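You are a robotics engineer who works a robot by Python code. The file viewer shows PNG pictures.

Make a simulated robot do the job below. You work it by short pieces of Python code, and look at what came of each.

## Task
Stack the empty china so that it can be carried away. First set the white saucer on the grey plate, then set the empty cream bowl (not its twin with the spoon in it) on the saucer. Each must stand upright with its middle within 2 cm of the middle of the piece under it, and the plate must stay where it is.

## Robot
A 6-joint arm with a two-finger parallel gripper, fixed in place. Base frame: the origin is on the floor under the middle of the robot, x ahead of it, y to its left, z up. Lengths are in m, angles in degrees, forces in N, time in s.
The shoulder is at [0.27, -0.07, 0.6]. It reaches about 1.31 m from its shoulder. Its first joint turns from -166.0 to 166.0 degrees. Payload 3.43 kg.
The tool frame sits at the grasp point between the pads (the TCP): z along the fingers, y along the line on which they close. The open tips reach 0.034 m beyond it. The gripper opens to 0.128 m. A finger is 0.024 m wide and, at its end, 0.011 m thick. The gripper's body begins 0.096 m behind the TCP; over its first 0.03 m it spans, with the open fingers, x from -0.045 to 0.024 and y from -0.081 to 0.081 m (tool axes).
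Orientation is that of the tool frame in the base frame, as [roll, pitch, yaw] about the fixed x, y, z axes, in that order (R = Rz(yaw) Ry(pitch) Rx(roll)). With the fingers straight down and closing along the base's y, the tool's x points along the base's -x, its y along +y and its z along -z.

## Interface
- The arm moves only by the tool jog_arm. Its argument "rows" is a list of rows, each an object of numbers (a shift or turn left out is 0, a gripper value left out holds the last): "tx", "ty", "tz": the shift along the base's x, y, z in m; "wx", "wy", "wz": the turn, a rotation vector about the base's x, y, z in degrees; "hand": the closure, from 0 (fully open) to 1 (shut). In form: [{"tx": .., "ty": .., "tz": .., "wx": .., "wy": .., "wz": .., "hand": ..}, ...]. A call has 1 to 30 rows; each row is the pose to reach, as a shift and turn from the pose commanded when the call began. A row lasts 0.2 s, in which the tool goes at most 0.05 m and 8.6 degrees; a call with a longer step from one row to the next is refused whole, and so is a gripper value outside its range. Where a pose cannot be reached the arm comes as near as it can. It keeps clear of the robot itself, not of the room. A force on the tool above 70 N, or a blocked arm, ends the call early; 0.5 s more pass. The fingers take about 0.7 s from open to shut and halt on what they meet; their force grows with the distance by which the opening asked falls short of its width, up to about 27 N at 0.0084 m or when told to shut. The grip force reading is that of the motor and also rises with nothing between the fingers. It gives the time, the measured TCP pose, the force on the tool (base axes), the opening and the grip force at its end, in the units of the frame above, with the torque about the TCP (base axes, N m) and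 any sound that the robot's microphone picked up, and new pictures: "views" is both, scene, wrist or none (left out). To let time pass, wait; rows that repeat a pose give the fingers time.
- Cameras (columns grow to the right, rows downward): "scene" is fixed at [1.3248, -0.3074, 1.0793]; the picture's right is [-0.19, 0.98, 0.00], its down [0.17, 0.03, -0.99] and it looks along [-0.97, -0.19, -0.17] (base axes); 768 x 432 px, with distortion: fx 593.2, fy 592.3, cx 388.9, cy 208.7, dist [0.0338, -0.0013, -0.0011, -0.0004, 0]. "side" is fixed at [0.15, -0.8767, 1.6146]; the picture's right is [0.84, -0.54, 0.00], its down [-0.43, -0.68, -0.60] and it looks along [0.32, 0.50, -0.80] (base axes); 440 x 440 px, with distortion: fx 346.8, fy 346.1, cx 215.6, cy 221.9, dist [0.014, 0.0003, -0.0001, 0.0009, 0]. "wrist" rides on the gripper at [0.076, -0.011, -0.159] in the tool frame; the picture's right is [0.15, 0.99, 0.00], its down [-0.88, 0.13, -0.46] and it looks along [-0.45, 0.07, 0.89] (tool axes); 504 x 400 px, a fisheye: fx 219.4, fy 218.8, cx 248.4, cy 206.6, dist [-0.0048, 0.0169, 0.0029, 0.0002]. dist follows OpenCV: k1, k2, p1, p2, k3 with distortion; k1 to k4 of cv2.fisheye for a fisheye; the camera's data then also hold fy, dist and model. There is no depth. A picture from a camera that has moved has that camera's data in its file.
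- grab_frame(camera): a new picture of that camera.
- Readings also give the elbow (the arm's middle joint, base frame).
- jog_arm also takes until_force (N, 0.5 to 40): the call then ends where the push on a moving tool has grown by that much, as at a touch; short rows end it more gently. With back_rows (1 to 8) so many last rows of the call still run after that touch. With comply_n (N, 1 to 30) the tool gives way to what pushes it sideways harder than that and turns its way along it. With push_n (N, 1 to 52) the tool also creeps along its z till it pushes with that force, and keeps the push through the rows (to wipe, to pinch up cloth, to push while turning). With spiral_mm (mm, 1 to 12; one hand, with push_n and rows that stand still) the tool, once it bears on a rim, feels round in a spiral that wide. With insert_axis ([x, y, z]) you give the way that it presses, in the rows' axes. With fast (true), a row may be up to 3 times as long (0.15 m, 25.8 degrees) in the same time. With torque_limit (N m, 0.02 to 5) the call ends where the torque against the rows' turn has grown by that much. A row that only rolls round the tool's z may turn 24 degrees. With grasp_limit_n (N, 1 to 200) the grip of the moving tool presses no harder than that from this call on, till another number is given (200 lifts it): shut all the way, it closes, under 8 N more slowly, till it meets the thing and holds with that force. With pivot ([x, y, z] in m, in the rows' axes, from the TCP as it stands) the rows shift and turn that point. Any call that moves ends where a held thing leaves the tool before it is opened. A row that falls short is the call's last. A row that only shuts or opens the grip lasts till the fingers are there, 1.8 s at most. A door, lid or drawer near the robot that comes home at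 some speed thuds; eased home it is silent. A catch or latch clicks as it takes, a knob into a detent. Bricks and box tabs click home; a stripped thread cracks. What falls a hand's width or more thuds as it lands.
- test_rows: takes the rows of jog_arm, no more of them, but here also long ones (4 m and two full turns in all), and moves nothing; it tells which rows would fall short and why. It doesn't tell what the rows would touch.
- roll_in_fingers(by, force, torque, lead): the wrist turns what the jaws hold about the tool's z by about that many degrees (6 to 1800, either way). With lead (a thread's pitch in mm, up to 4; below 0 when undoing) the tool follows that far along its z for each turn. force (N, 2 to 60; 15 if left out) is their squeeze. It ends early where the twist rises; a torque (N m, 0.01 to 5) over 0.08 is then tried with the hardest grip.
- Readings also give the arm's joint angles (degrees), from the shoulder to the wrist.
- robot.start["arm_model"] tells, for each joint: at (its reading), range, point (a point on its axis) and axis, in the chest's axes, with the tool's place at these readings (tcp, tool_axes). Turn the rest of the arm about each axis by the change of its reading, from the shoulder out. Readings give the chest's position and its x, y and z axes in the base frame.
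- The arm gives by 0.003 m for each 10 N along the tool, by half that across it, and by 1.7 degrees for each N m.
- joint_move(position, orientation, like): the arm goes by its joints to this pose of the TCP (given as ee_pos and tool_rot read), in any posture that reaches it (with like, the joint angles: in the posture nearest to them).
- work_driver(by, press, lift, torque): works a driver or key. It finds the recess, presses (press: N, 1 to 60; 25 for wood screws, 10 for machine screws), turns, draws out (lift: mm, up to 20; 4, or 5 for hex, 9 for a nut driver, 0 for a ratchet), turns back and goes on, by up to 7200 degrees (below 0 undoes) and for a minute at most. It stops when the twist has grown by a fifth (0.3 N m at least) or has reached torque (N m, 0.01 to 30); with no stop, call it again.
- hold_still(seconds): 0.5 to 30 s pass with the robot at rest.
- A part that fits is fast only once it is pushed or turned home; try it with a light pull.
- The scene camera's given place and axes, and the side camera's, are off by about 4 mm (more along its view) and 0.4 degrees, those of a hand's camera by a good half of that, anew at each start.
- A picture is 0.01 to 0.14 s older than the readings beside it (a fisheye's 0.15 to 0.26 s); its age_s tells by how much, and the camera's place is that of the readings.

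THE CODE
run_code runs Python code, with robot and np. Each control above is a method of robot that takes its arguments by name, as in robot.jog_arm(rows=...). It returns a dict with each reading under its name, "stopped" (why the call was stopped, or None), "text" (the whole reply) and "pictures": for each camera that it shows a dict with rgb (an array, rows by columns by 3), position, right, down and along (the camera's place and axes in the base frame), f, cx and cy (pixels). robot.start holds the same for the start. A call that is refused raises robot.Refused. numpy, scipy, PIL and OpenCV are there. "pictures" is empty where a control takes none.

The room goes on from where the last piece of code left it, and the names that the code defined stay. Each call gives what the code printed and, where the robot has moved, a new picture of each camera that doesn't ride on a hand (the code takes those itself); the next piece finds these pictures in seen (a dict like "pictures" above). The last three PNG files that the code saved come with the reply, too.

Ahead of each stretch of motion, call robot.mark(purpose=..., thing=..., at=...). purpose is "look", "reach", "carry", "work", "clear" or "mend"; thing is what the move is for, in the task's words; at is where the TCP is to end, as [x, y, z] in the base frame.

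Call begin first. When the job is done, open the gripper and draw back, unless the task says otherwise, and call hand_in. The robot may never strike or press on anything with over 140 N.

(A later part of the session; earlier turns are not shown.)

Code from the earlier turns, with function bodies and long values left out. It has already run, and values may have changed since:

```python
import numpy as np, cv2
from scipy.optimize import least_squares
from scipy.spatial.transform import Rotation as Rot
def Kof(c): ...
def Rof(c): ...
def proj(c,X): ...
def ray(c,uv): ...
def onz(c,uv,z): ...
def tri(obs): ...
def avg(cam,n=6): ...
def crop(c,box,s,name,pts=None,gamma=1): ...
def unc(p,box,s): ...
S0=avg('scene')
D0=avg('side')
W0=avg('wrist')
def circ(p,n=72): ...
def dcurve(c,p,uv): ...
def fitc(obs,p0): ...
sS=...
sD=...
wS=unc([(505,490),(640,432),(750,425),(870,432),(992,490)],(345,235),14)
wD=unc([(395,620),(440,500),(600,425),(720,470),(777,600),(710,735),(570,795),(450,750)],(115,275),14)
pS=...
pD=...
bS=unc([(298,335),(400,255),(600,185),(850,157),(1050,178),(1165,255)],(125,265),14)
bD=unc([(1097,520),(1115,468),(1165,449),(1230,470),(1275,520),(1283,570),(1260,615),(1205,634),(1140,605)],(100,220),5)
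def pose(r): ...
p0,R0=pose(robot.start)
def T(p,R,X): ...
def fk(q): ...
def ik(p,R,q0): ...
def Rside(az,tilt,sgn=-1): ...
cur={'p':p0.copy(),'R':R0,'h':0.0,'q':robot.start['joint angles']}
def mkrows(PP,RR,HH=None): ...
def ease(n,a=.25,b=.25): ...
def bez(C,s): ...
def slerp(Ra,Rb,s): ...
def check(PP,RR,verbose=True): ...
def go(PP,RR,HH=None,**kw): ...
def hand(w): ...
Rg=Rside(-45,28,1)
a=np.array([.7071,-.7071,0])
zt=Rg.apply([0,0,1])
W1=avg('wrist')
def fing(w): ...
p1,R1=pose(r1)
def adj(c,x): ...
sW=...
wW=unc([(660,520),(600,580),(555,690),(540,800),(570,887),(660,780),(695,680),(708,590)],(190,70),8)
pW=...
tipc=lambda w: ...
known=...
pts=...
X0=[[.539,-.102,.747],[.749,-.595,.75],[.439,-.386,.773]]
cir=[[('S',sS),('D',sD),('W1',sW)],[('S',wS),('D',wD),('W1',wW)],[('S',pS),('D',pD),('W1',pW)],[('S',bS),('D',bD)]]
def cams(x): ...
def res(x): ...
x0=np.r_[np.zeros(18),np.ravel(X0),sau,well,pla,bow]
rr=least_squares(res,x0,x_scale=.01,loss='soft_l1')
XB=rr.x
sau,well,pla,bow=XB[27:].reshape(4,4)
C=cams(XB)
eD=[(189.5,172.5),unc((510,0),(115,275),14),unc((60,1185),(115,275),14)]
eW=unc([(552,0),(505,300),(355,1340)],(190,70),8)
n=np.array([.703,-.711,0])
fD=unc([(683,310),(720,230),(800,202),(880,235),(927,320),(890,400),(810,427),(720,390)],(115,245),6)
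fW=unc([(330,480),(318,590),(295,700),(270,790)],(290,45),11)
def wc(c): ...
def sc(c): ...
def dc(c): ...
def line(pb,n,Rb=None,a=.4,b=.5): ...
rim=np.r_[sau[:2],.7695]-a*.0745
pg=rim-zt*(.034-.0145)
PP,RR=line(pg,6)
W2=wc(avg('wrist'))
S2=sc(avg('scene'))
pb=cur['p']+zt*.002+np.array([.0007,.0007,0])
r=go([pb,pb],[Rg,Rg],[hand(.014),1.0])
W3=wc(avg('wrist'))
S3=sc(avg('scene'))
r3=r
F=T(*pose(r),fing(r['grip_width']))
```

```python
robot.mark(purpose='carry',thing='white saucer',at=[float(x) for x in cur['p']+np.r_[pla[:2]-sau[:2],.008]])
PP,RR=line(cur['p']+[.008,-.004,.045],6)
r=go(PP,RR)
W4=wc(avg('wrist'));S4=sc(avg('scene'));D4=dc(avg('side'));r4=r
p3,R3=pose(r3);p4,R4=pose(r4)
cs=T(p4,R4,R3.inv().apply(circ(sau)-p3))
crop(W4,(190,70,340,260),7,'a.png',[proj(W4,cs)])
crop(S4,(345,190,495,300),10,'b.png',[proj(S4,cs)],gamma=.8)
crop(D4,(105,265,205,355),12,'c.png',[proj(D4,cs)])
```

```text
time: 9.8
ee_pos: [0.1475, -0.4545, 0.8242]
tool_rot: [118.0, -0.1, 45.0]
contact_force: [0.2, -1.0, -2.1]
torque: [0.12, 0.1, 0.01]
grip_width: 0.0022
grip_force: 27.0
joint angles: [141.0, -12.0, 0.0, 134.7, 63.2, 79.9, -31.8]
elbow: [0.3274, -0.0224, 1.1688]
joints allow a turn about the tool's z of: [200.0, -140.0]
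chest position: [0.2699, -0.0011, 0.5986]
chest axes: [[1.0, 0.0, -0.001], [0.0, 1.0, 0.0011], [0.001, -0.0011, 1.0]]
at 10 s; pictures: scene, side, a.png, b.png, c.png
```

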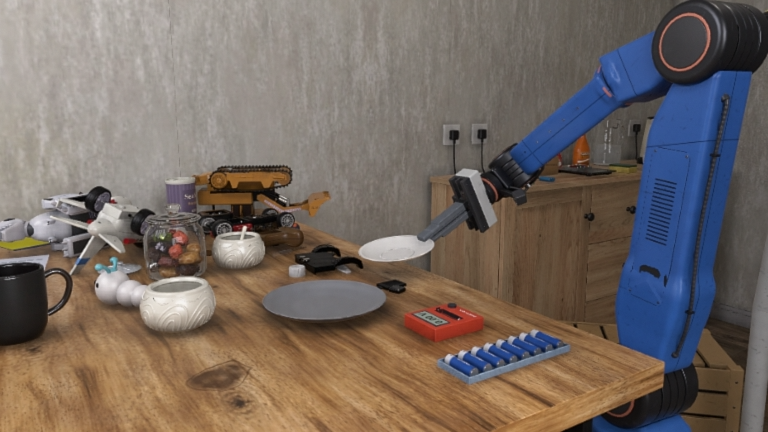

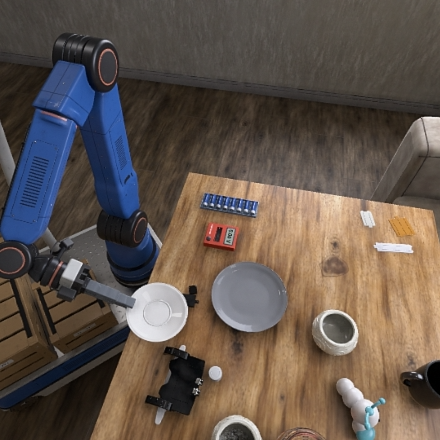

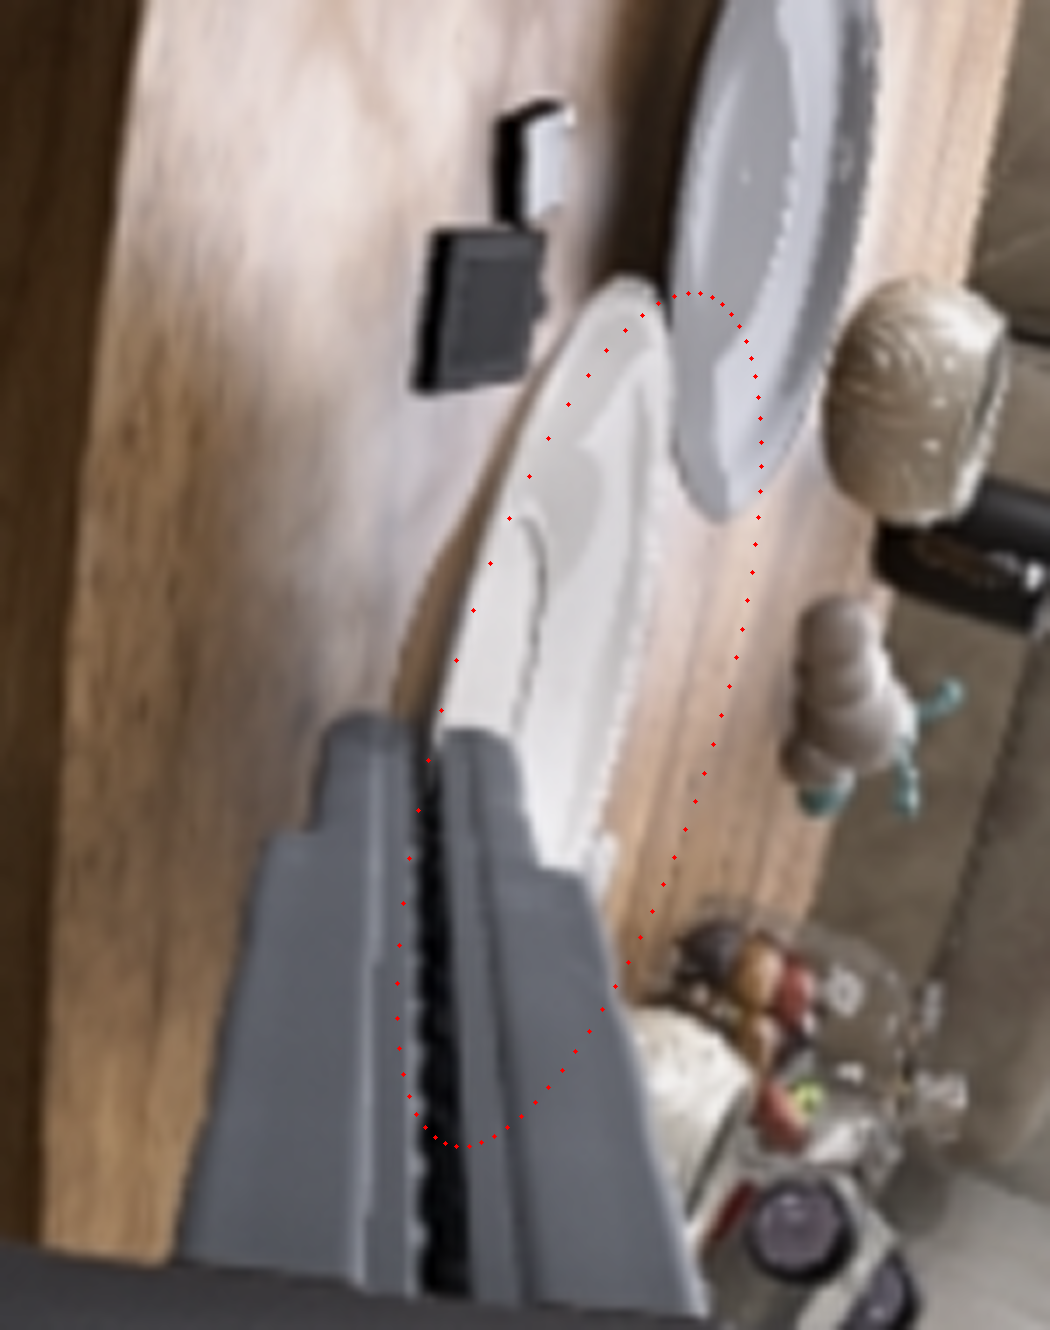

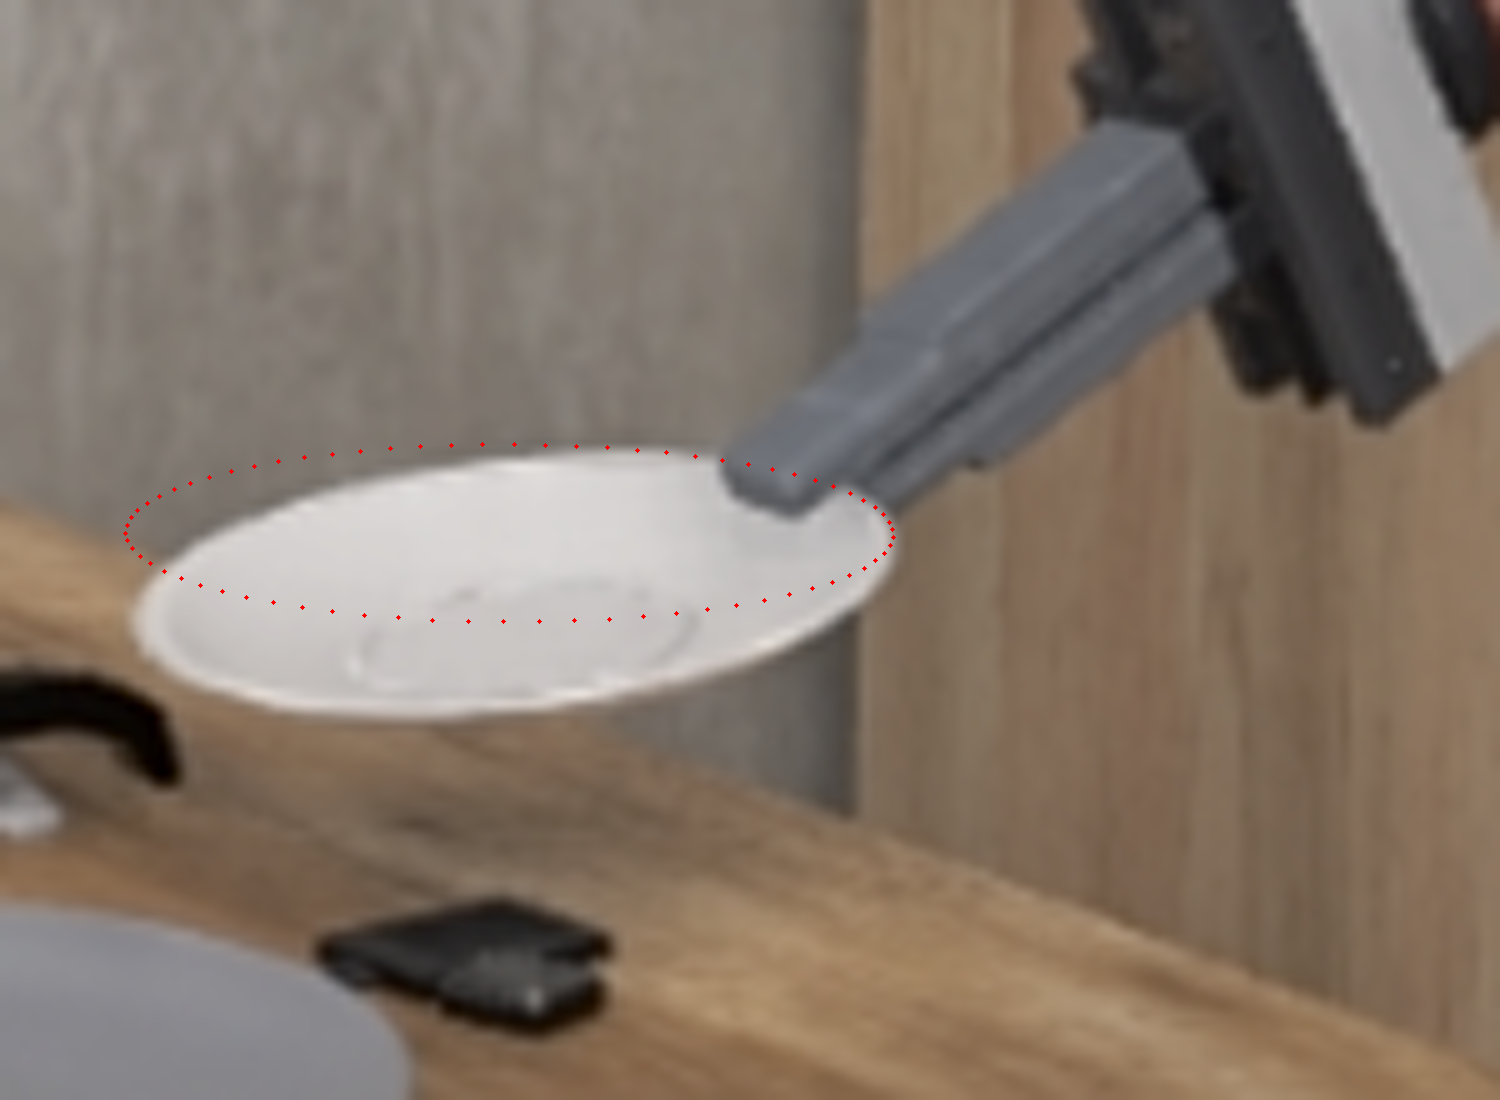

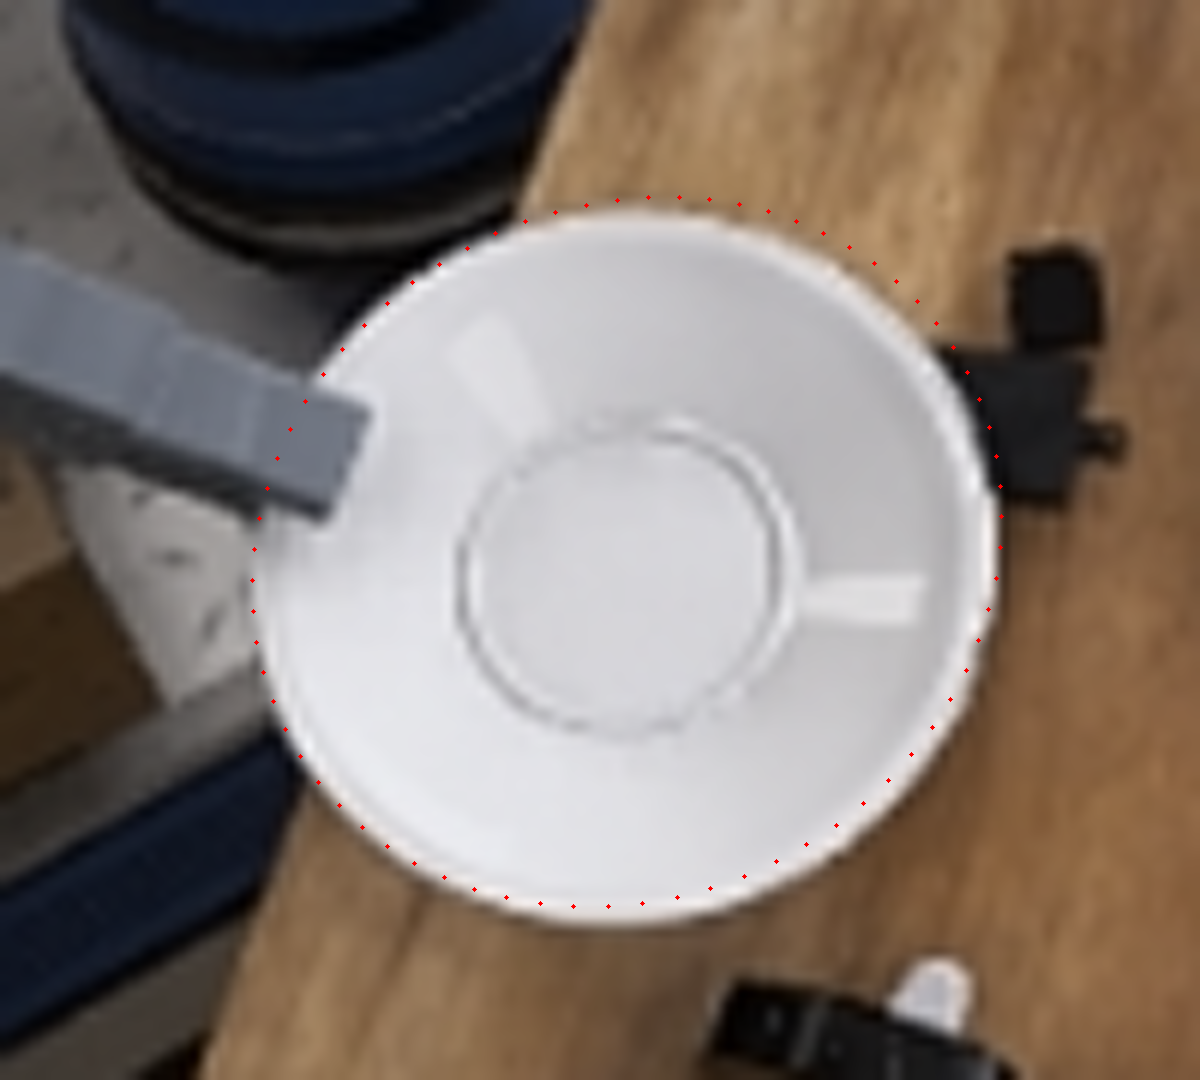

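```python
def circ(p,n=72):
    t=np.linspace(0,2*np.pi,n,endpoint=False)
    X=np.c_[p[3]*np.cos(t),p[3]*np.sin(t),np.zeros(n)]
    if len(p)>4: X=Rot.from_rotvec([p[4],p[5],0]).apply(X)
    return X+np.array(p[:3])
oW=unc([(625,274),(570,325),(520,440),(470,600),(445,700),(668,400),(657,560),(630,720),(600,830)],(190,70),7)
oS=unc([(132,620),(200,545),(400,473),(600,449),(897,550),(820,622),(620,693),(400,718),(220,697)],(345,190),10)
oD=unc([(640,208),(800,248),(940,365),(1000,560),(940,760),(800,880),(610,928),(420,878),(290,740),(252,590),(350,345),(480,245)],(105,265),12)
sh,e=fitc([(W4,oW),(S4,oS),(D4,oD)],[.213,-.52,.805,.075,.1,.1]);print(sh,e,np.degrees(np.linalg.norm(sh[4:])))
cin=R4.inv().apply(sh[:3]-p4);print('centre in tool',cin)
X=R4.inv().apply(circ(sh,360)-p4);print('rim in tool',X[np.argmin(X[:,2])])
off=sh[:2]-p4[:2];print(off,cur['p']-p4)
ptar=np.r_[pla[:2]-off+a[:2]*.002,.7802+.0057]
print('level pose',ptar)
pab=ptar+[.001,-.001,.028]
s=ease(16,.35,.4)
PP=bez([cur['p'],cur['p']+[.03,-.01,.03],pab+[-.03,.01,.055],pab],s);RR=[Rg]*len(s)
check(PP,RR)
```

```text
[ 0.2127 -0.5202  0.8041  0.0755  0.0884  0.1177] 0.2811981792965035 8.433439698179656
centre in tool [-0.0003  0.0257  0.0911]
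rim in tool [-0.0015  0.0004  0.02  ]
[ 0.0652 -0.0657] [ 0.0032 -0.0017 -0.0015]
level pose [ 0.3746 -0.5302  0.7859]
[ 0.1528 -0.4569  0.8247] [140. -12.   0. 135.  64.  79. -31.] 0.003 0.0 low 0.798
[ 0.1599 -0.4593  0.8294] [139. -13.   0. 135.  64.  79. -30.] 0.009 0.0 low 0.803
[ 0.172  -0.4633  0.835 ] [137. -14.   0. 135.  65.  78. -29.] 0.014 0.0 low 0.809
[ 0.1884 -0.4688  0.8402] [135. -15.   0. 135.  66.  76. -27.] 0.018 0.0 low 0.814
[ 0.2075 -0.4751  0.8446] [131. -16.   0. 136.  67.  74. -25.] 0.021 0.0 low 0.818
[ 0.2278 -0.4819  0.8477] [128. -17.   0. 136.  68.  71. -23.] 0.022 0.0 low 0.821
[ 0.2482 -0.4887  0.8496] [124. -18.   0. 136.  69.  68. -21.] 0.022 0.0 low 0.823
[ 0.2687 -0.4956  0.8502] [120. -19.   0. 137.  70.  65. -20.] 0.022 0.0 low 0.824
[ 0.2892 -0.5024  0.8496] [116. -19.   0. 137.  71.  62. -19.] 0.022 0.0 low 0.823
[ 0.3096 -0.5092  0.8474] [112. -19.   0. 137.  73.  59. -17.] 0.022 0.0 low 0.821
[ 0.3293 -0.5158  0.8435] [109. -19.   0. 138.  74.  55. -17.] 0.021 0.0 low 0.817
[ 0.3467 -0.5216  0.8375] [105. -19.   0. 138.  76.  52. -17.] 0.019 0.0 low 0.811
[ 0.3605 -0.5262  0.83  ] [102. -18.   0. 139.  78.  50. -18.] 0.016 0.0 low 0.804
[ 0.3696 -0.5292  0.8222] [101. -18.   0. 139.  79.  48. -19.] 0.012 0.0 low 0.796
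[ 0.3743 -0.5308  0.8161] [100. -17.   0. 140.  81.  47. -20.] 0.008 0.0 low 0.79
[ 0.3756 -0.5312  0.8139] [ 99. -17.   0. 140.  81.  47. -20.] 0.003 0.0 low 0.787
every row is in reach
at 10 s; pictures: scene, side
```

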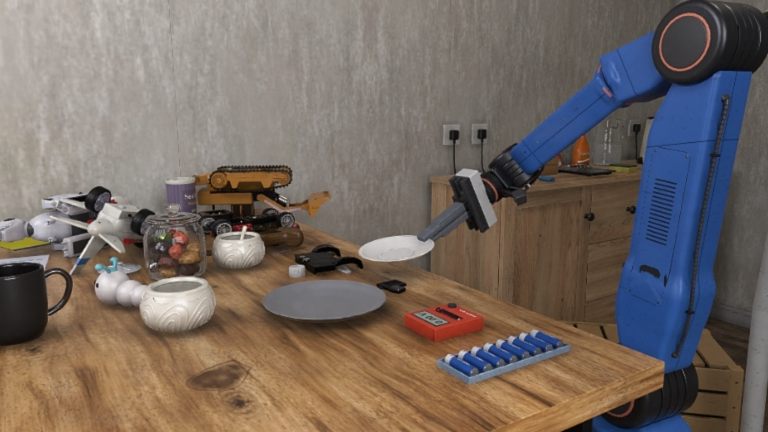

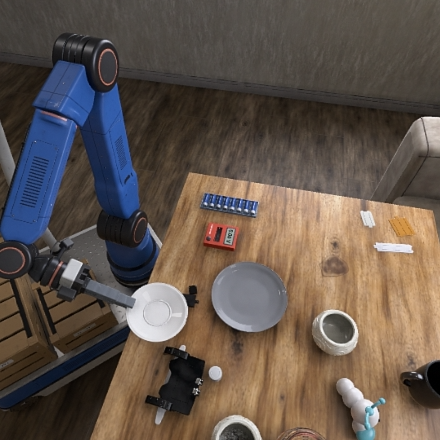

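```python
robot.mark(purpose='carry',thing='white saucer',at=[float(x) for x in ptar])
r=go(PP,RR)
W5=wc(avg('wrist'));S5=sc(avg('scene'));D5=dc(avg('side'));r5=r;p5,R5=pose(r5)
cs=T(p5,R5,R4.inv().apply(circ(sh)-p4));print('saucer centre',cs.mean(0),'plate',pla)
flo=np.array([pla[0],pla[1],.7562,.0535])
crop(W5,(170,60,340,260),6,'a.png',[proj(W5,cs),proj(W5,circ(pla)),proj(W5,circ(flo))])
crop(S5,(250,205,450,335),8,'b.png',[proj(S5,cs),proj(S5,circ(pla))],gamma=.8)
crop(D5,(150,225,300,345),9,'c.png',[proj(D5,cs),proj(D5,circ(pla))])
```

```text
time: 14.0
ee_pos: [0.3724, -0.5297, 0.8145]
tool_rot: [118.0, -0.1, 45.0]
contact_force: [-0.8, -0.1, -2.2]
torque: [0.14, 0.13, -0.03]
grip_width: 0.0022
grip_force: 27.0
joint angles: [100.2, -17.4, 0.0, 140.0, 80.3, 47.4, -19.9]
elbow: [0.2949, 0.0555, 1.1617]
joints allow a turn about the tool's z of: [190.0, -150.0]
chest position: [0.27, -0.001, 0.5986]
chest axes: [[1.0, 0.0, -0.0011], [0.0, 1.0, 0.001], [0.0011, -0.001, 1.0]]
saucer centre [ 0.4376 -0.5954  0.7944] plate [ 0.4384 -0.5945  0.7697  0.0995]
at 14 s; pictures: scene, side, a.png, b.png, c.png
```

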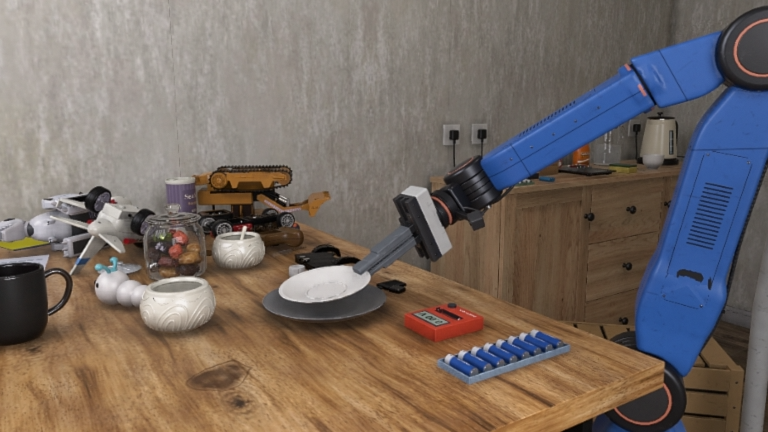

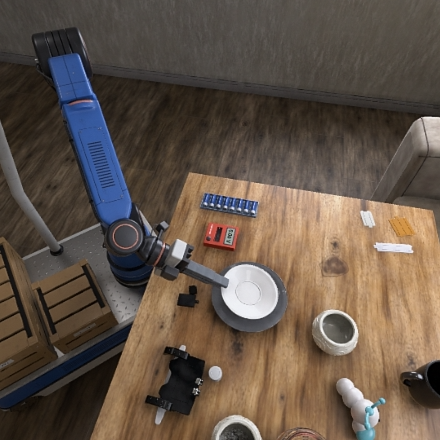

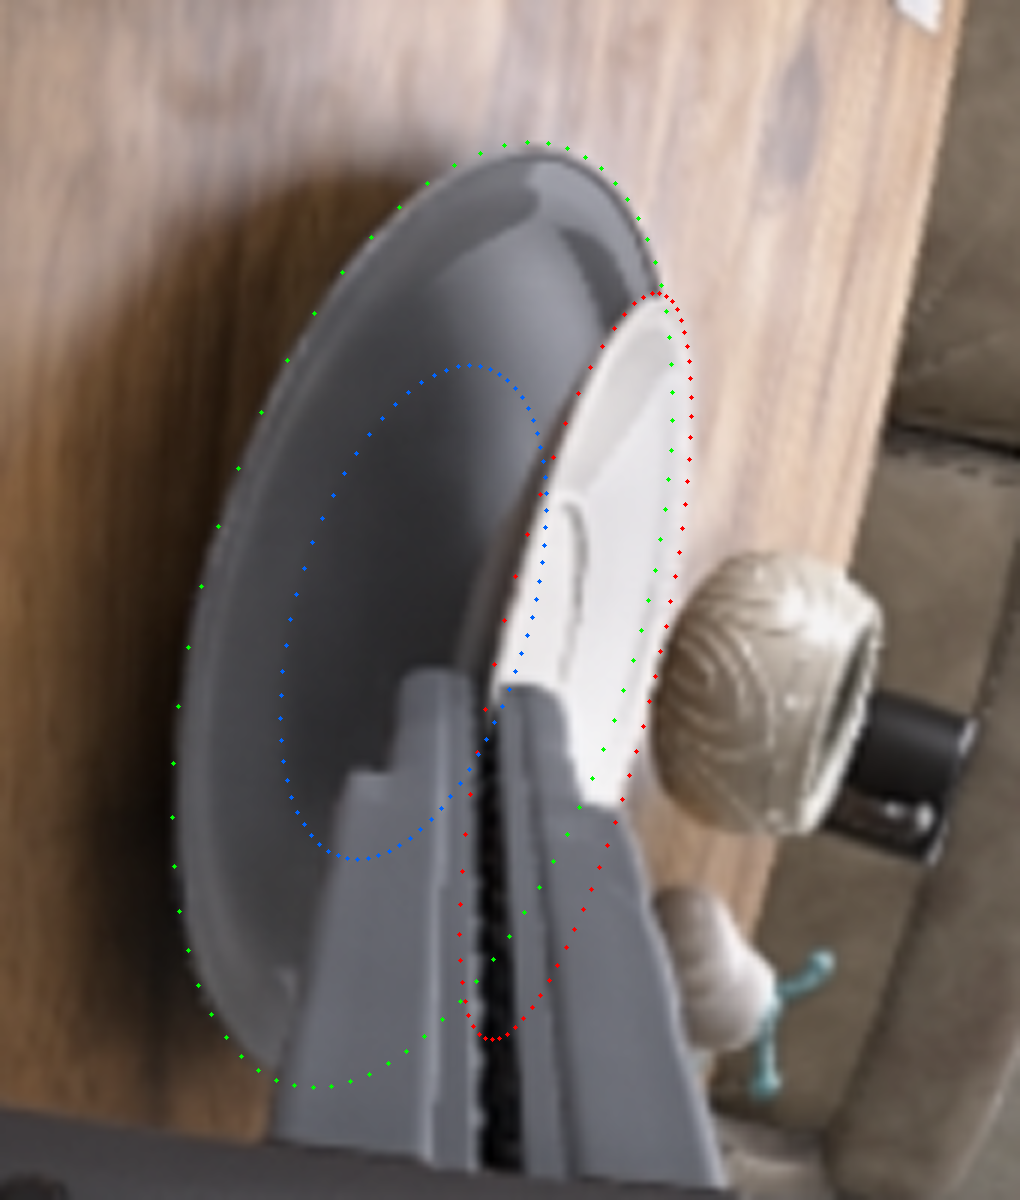

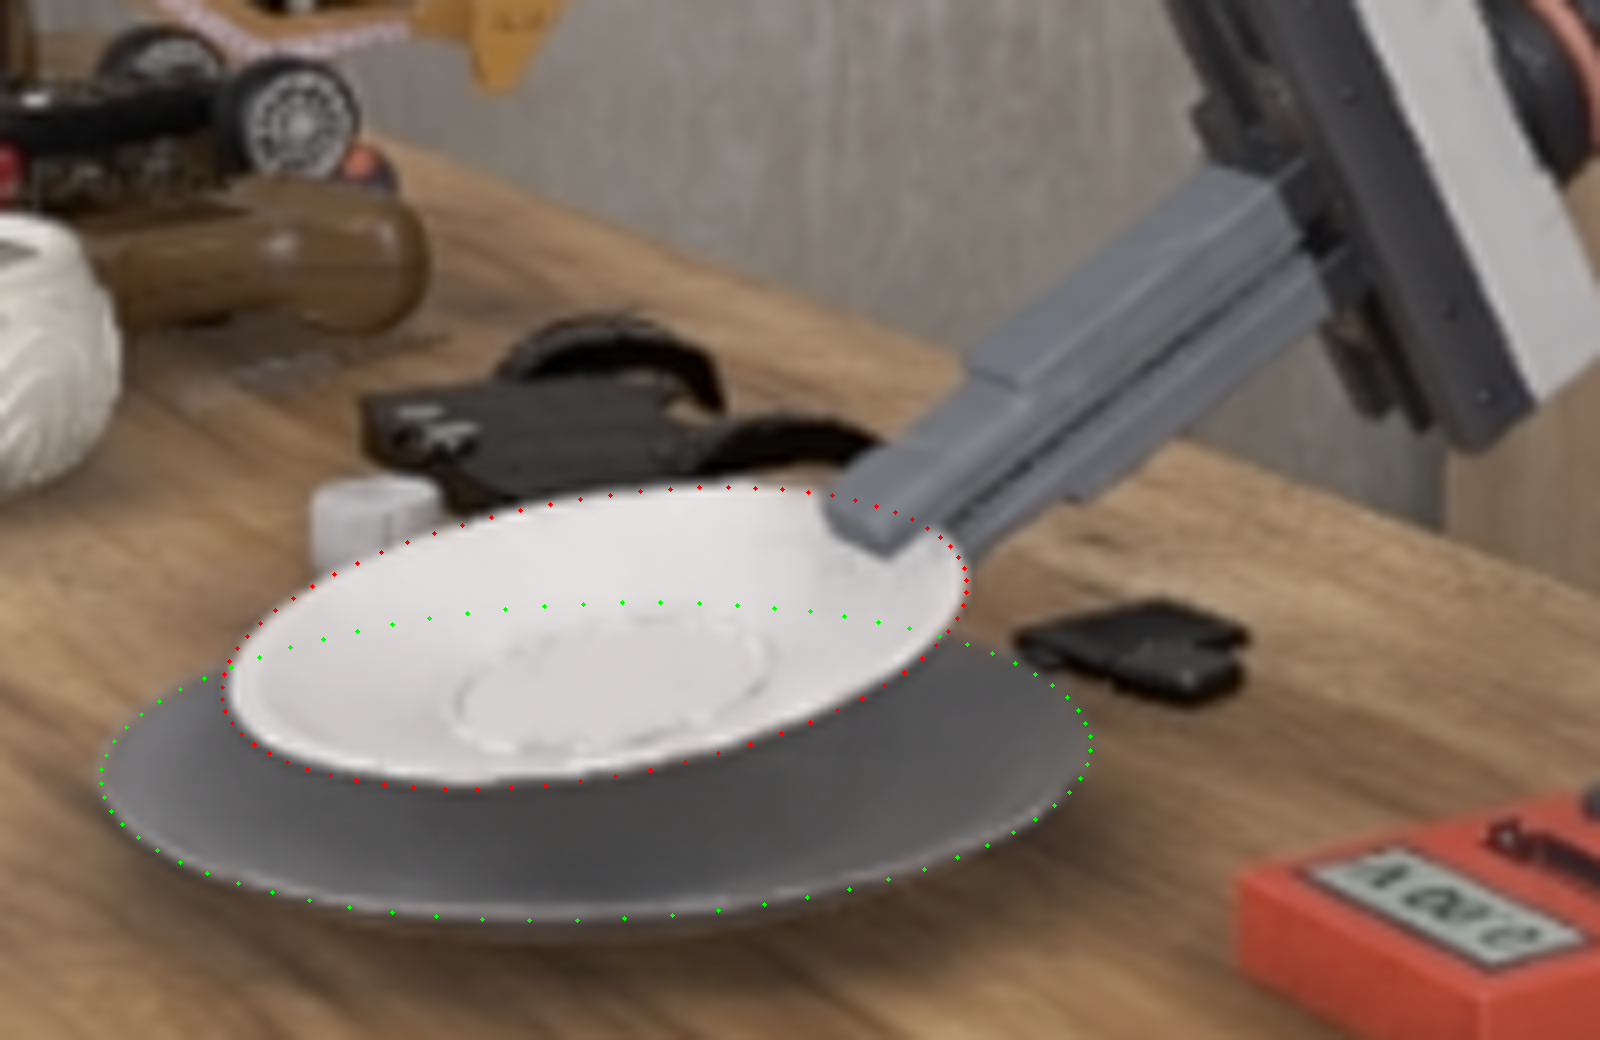

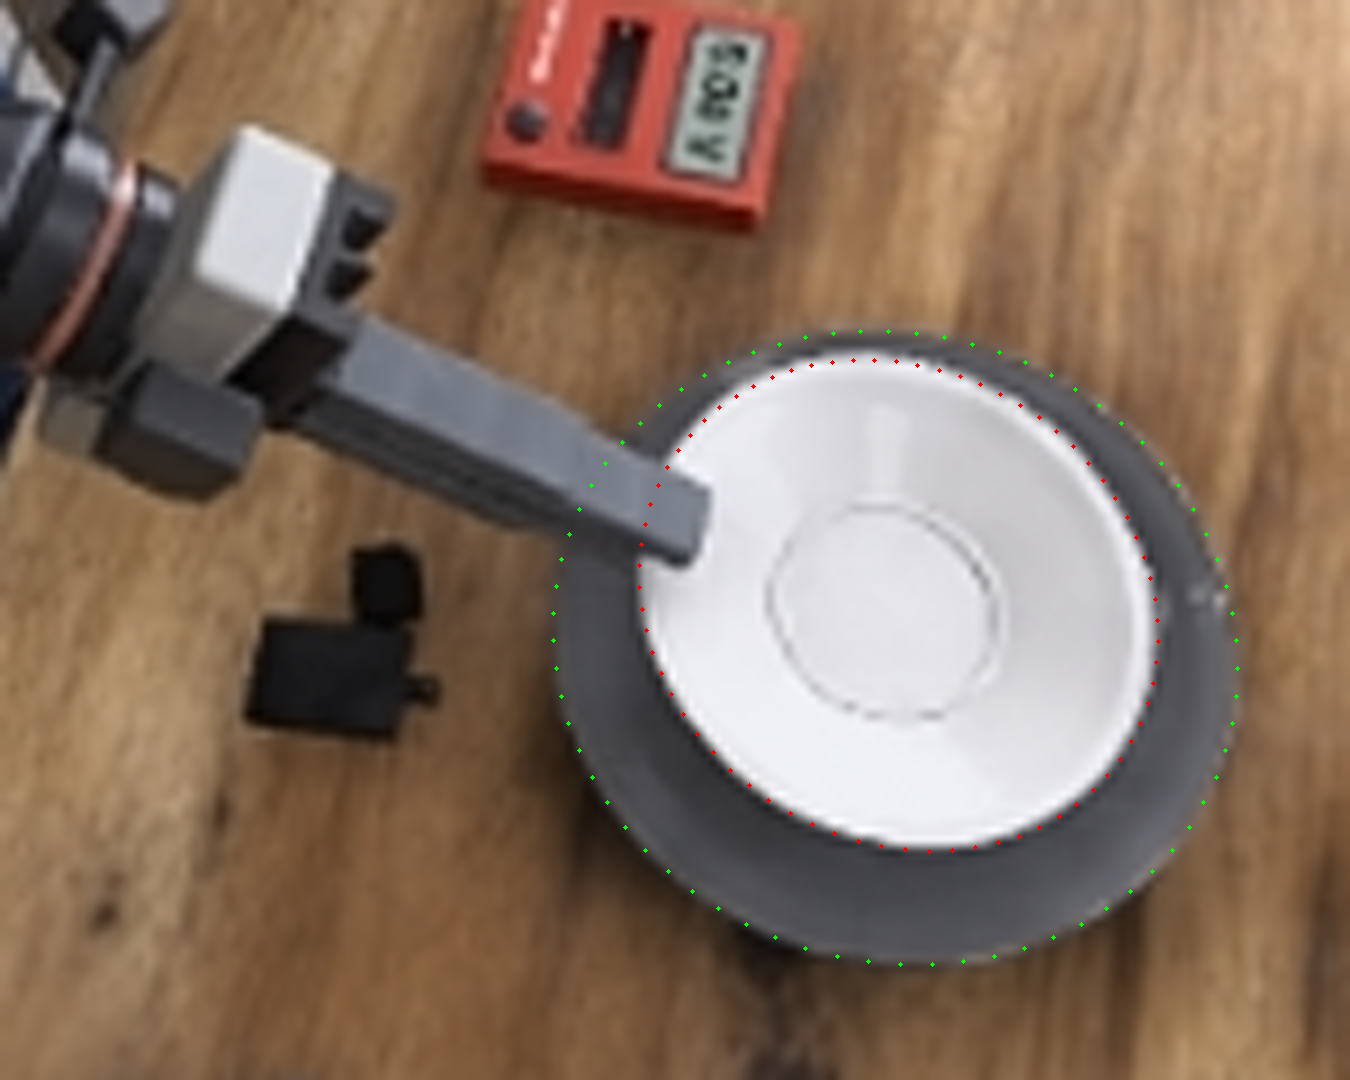

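```python
PP,RR=line(cur['p']+[.0005,0,-.0255],8,a=.2,b=.5)
r=go(PP,RR,until_force=7.5)
W6=wc(avg('wrist'));S6=sc(avg('scene'));D6=dc(avg('side'));r6=r;p6,R6=pose(r6)
lev=np.array([pla[0],pla[1],.7758,.0753])
crop(W6,(170,60,340,260),6,'a.png',[proj(W6,circ(lev)),proj(W6,circ(pla))],gamma=.7)
crop(S6,(250,205,460,335),8,'b.png',[proj(S6,circ(lev)),proj(S6,circ(pla))],gamma=.8)
```

```text
time: 15.8
ee_pos: [0.3736, -0.5289, 0.792]
tool_rot: [117.5, 0.1, 44.9]
contact_force: [-1.2, 0.3, 2.9]
torque: [-0.2, -0.2, -0.04]
grip_width: 0.0018
grip_force: 26.8
joint angles: [100.2, -15.9, 0.0, 142.3, 84.6, 46.9, -25.6]
elbow: [0.2903, 0.0443, 1.1624]
joints allow a turn about the tool's z of: [190.0, -140.0]
chest position: [0.2699, -0.0009, 0.5986]
chest axes: [[1.0, 0.0, -0.001], [0.0, 1.0, 0.0009], [0.001, -0.0009, 1.0]]
at 16 s; pictures: scene, side, a.png, b.png
```

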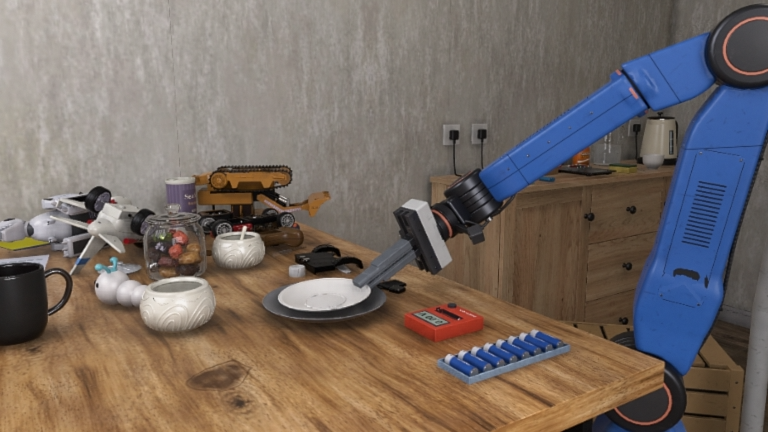

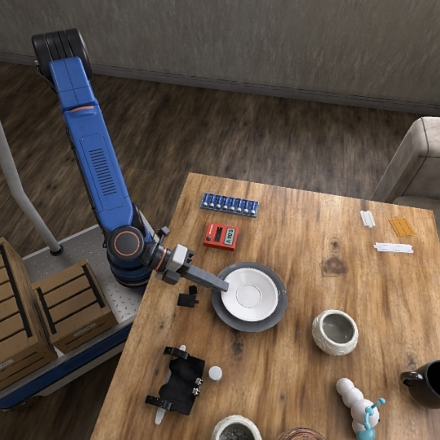

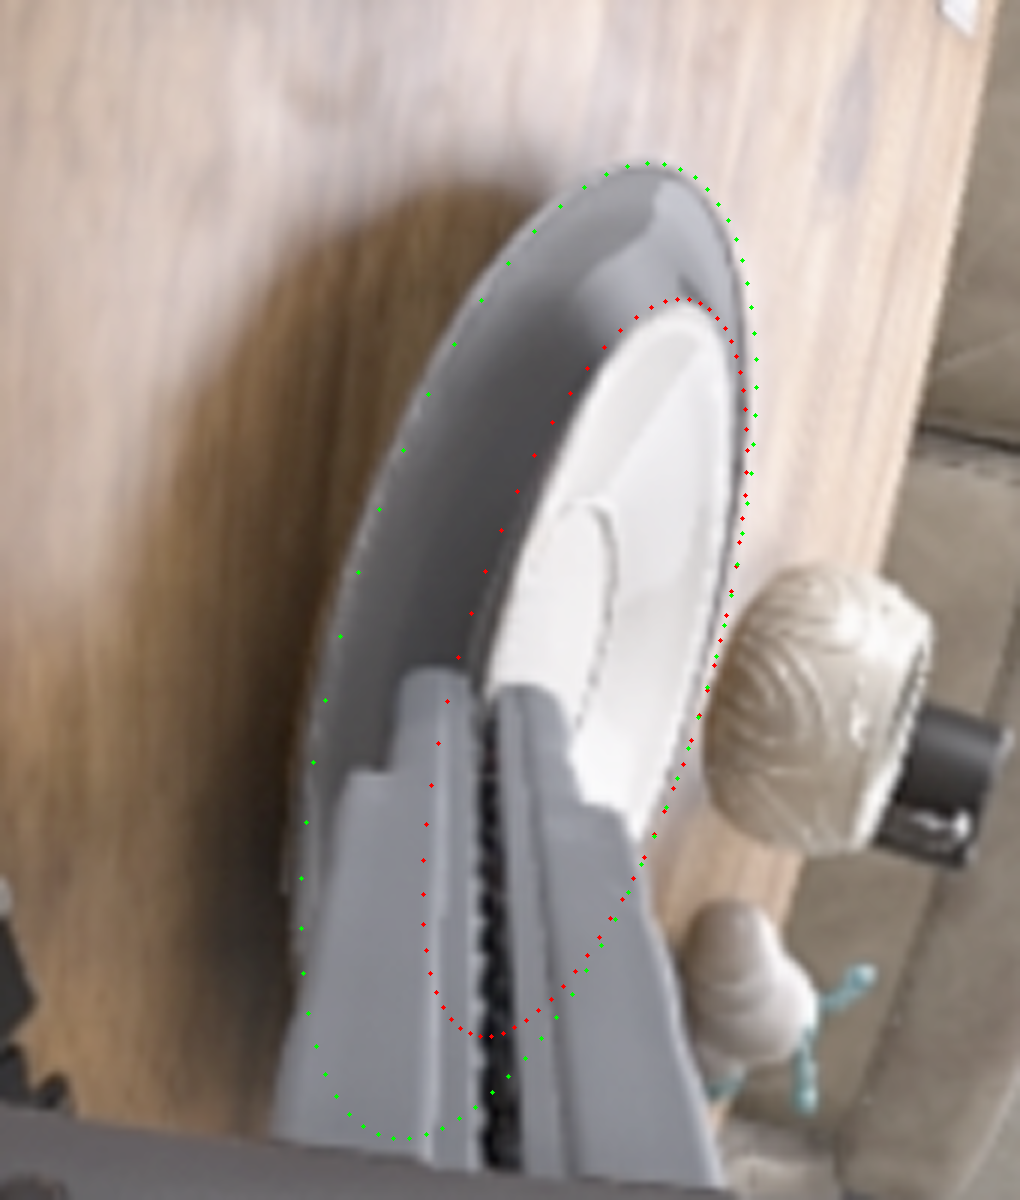

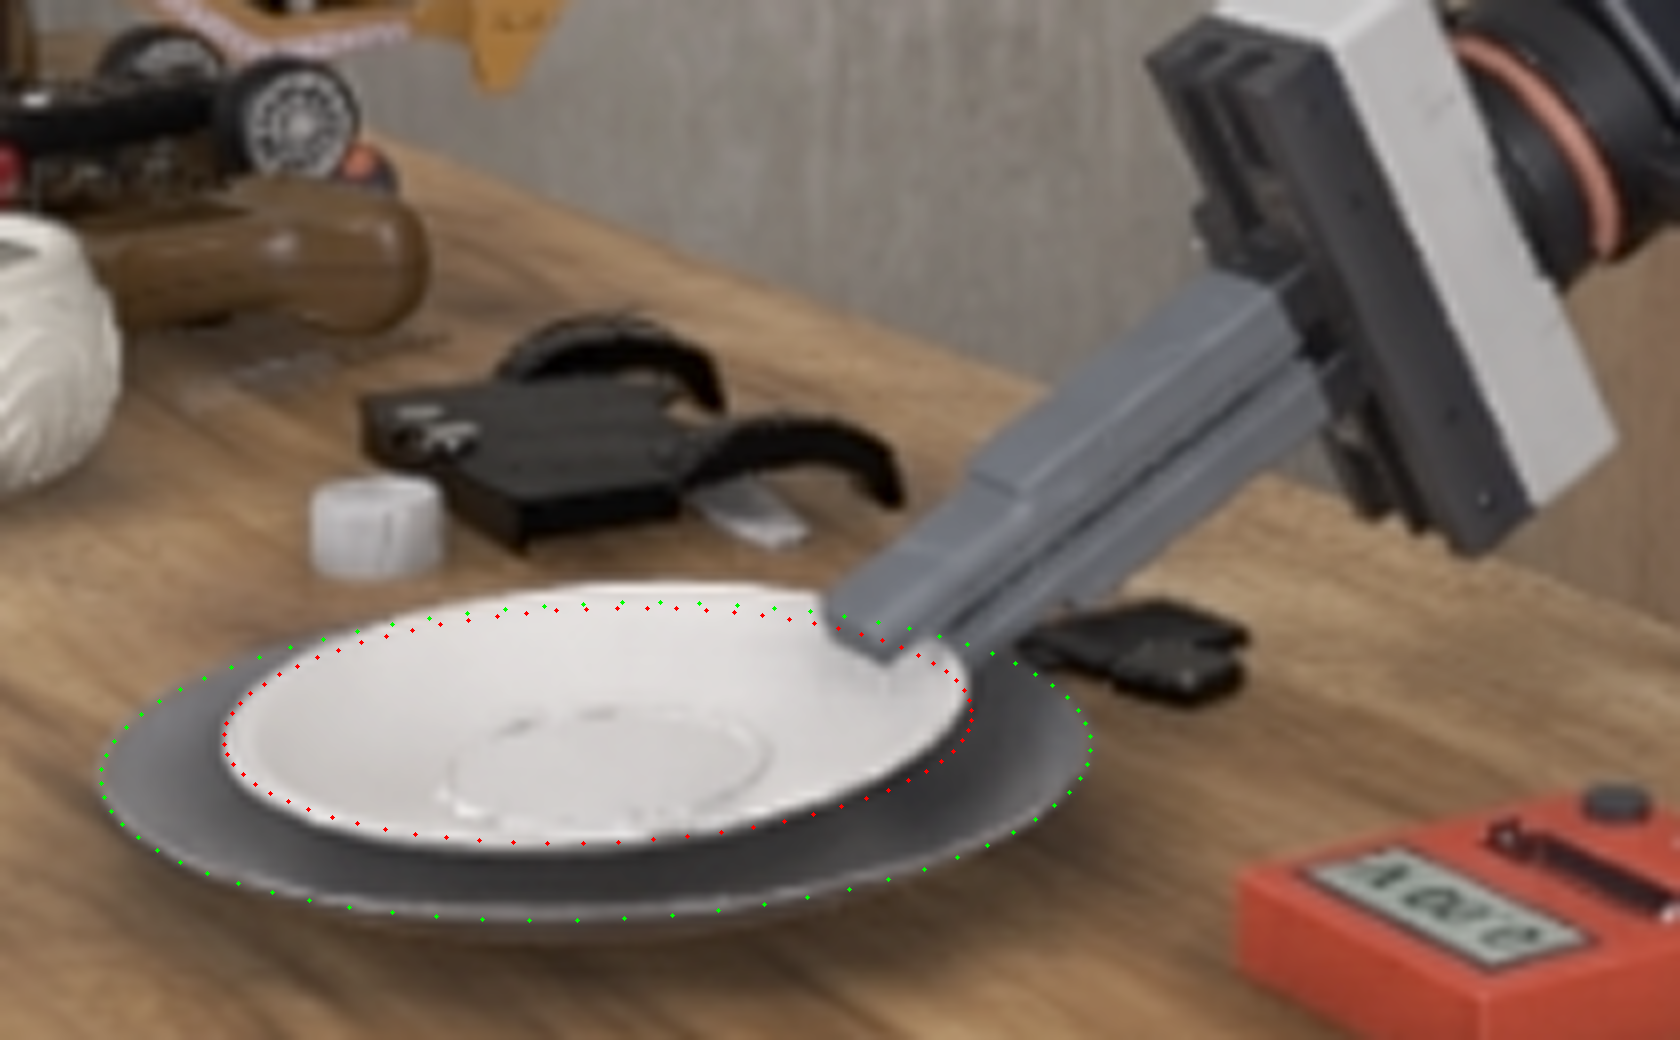

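```python
robot.mark(purpose='clear',thing='white saucer',at=[float(x) for x in cur['p']-zt*.04])
r=go([cur['p']]*2,[Rg]*2,[hand(.009),hand(.015)])
W7=wc(avg('wrist'));S7=sc(avg('scene'));r7=r
crop(W7,(170,60,340,260),6,'a.png',[proj(W7,circ(lev)),proj(W7,circ(pla))],gamma=.7)
crop(S7,(250,205,460,335),8,'b.png',[proj(S7,circ(lev)),proj(S7,circ(pla))],gamma=.8)
crop(W5,(270,145,325,205),18,'c.png',[proj(W5,circ(bow))])
```

```text
time: 17.4
ee_pos: [0.3742, -0.5294, 0.7906]
tool_rot: [118.2, 0.2, 44.8]
contact_force: [1.2, -1.8, 2.0]
mean force: [0.11, 0.04, 1.06]
torque: [-0.06, -0.07, -0.03]
grip_width: 0.0148
grip_force: 0.0
joint angles: [99.8, -16.0, 0.0, 142.1, 83.6, 46.3, -24.5]
elbow: [0.2883, 0.0433, 1.1639]
joints allow a turn about the tool's z of: [190.0, -140.0]
chest position: [0.27, -0.001, 0.5986]
chest axes: [[1.0, 0.0, -0.0011], [0.0, 1.0, 0.0009], [0.0011, -0.0009, 1.0]]
at 17 s; pictures: scene, side, a.png, b.png, c.png
```

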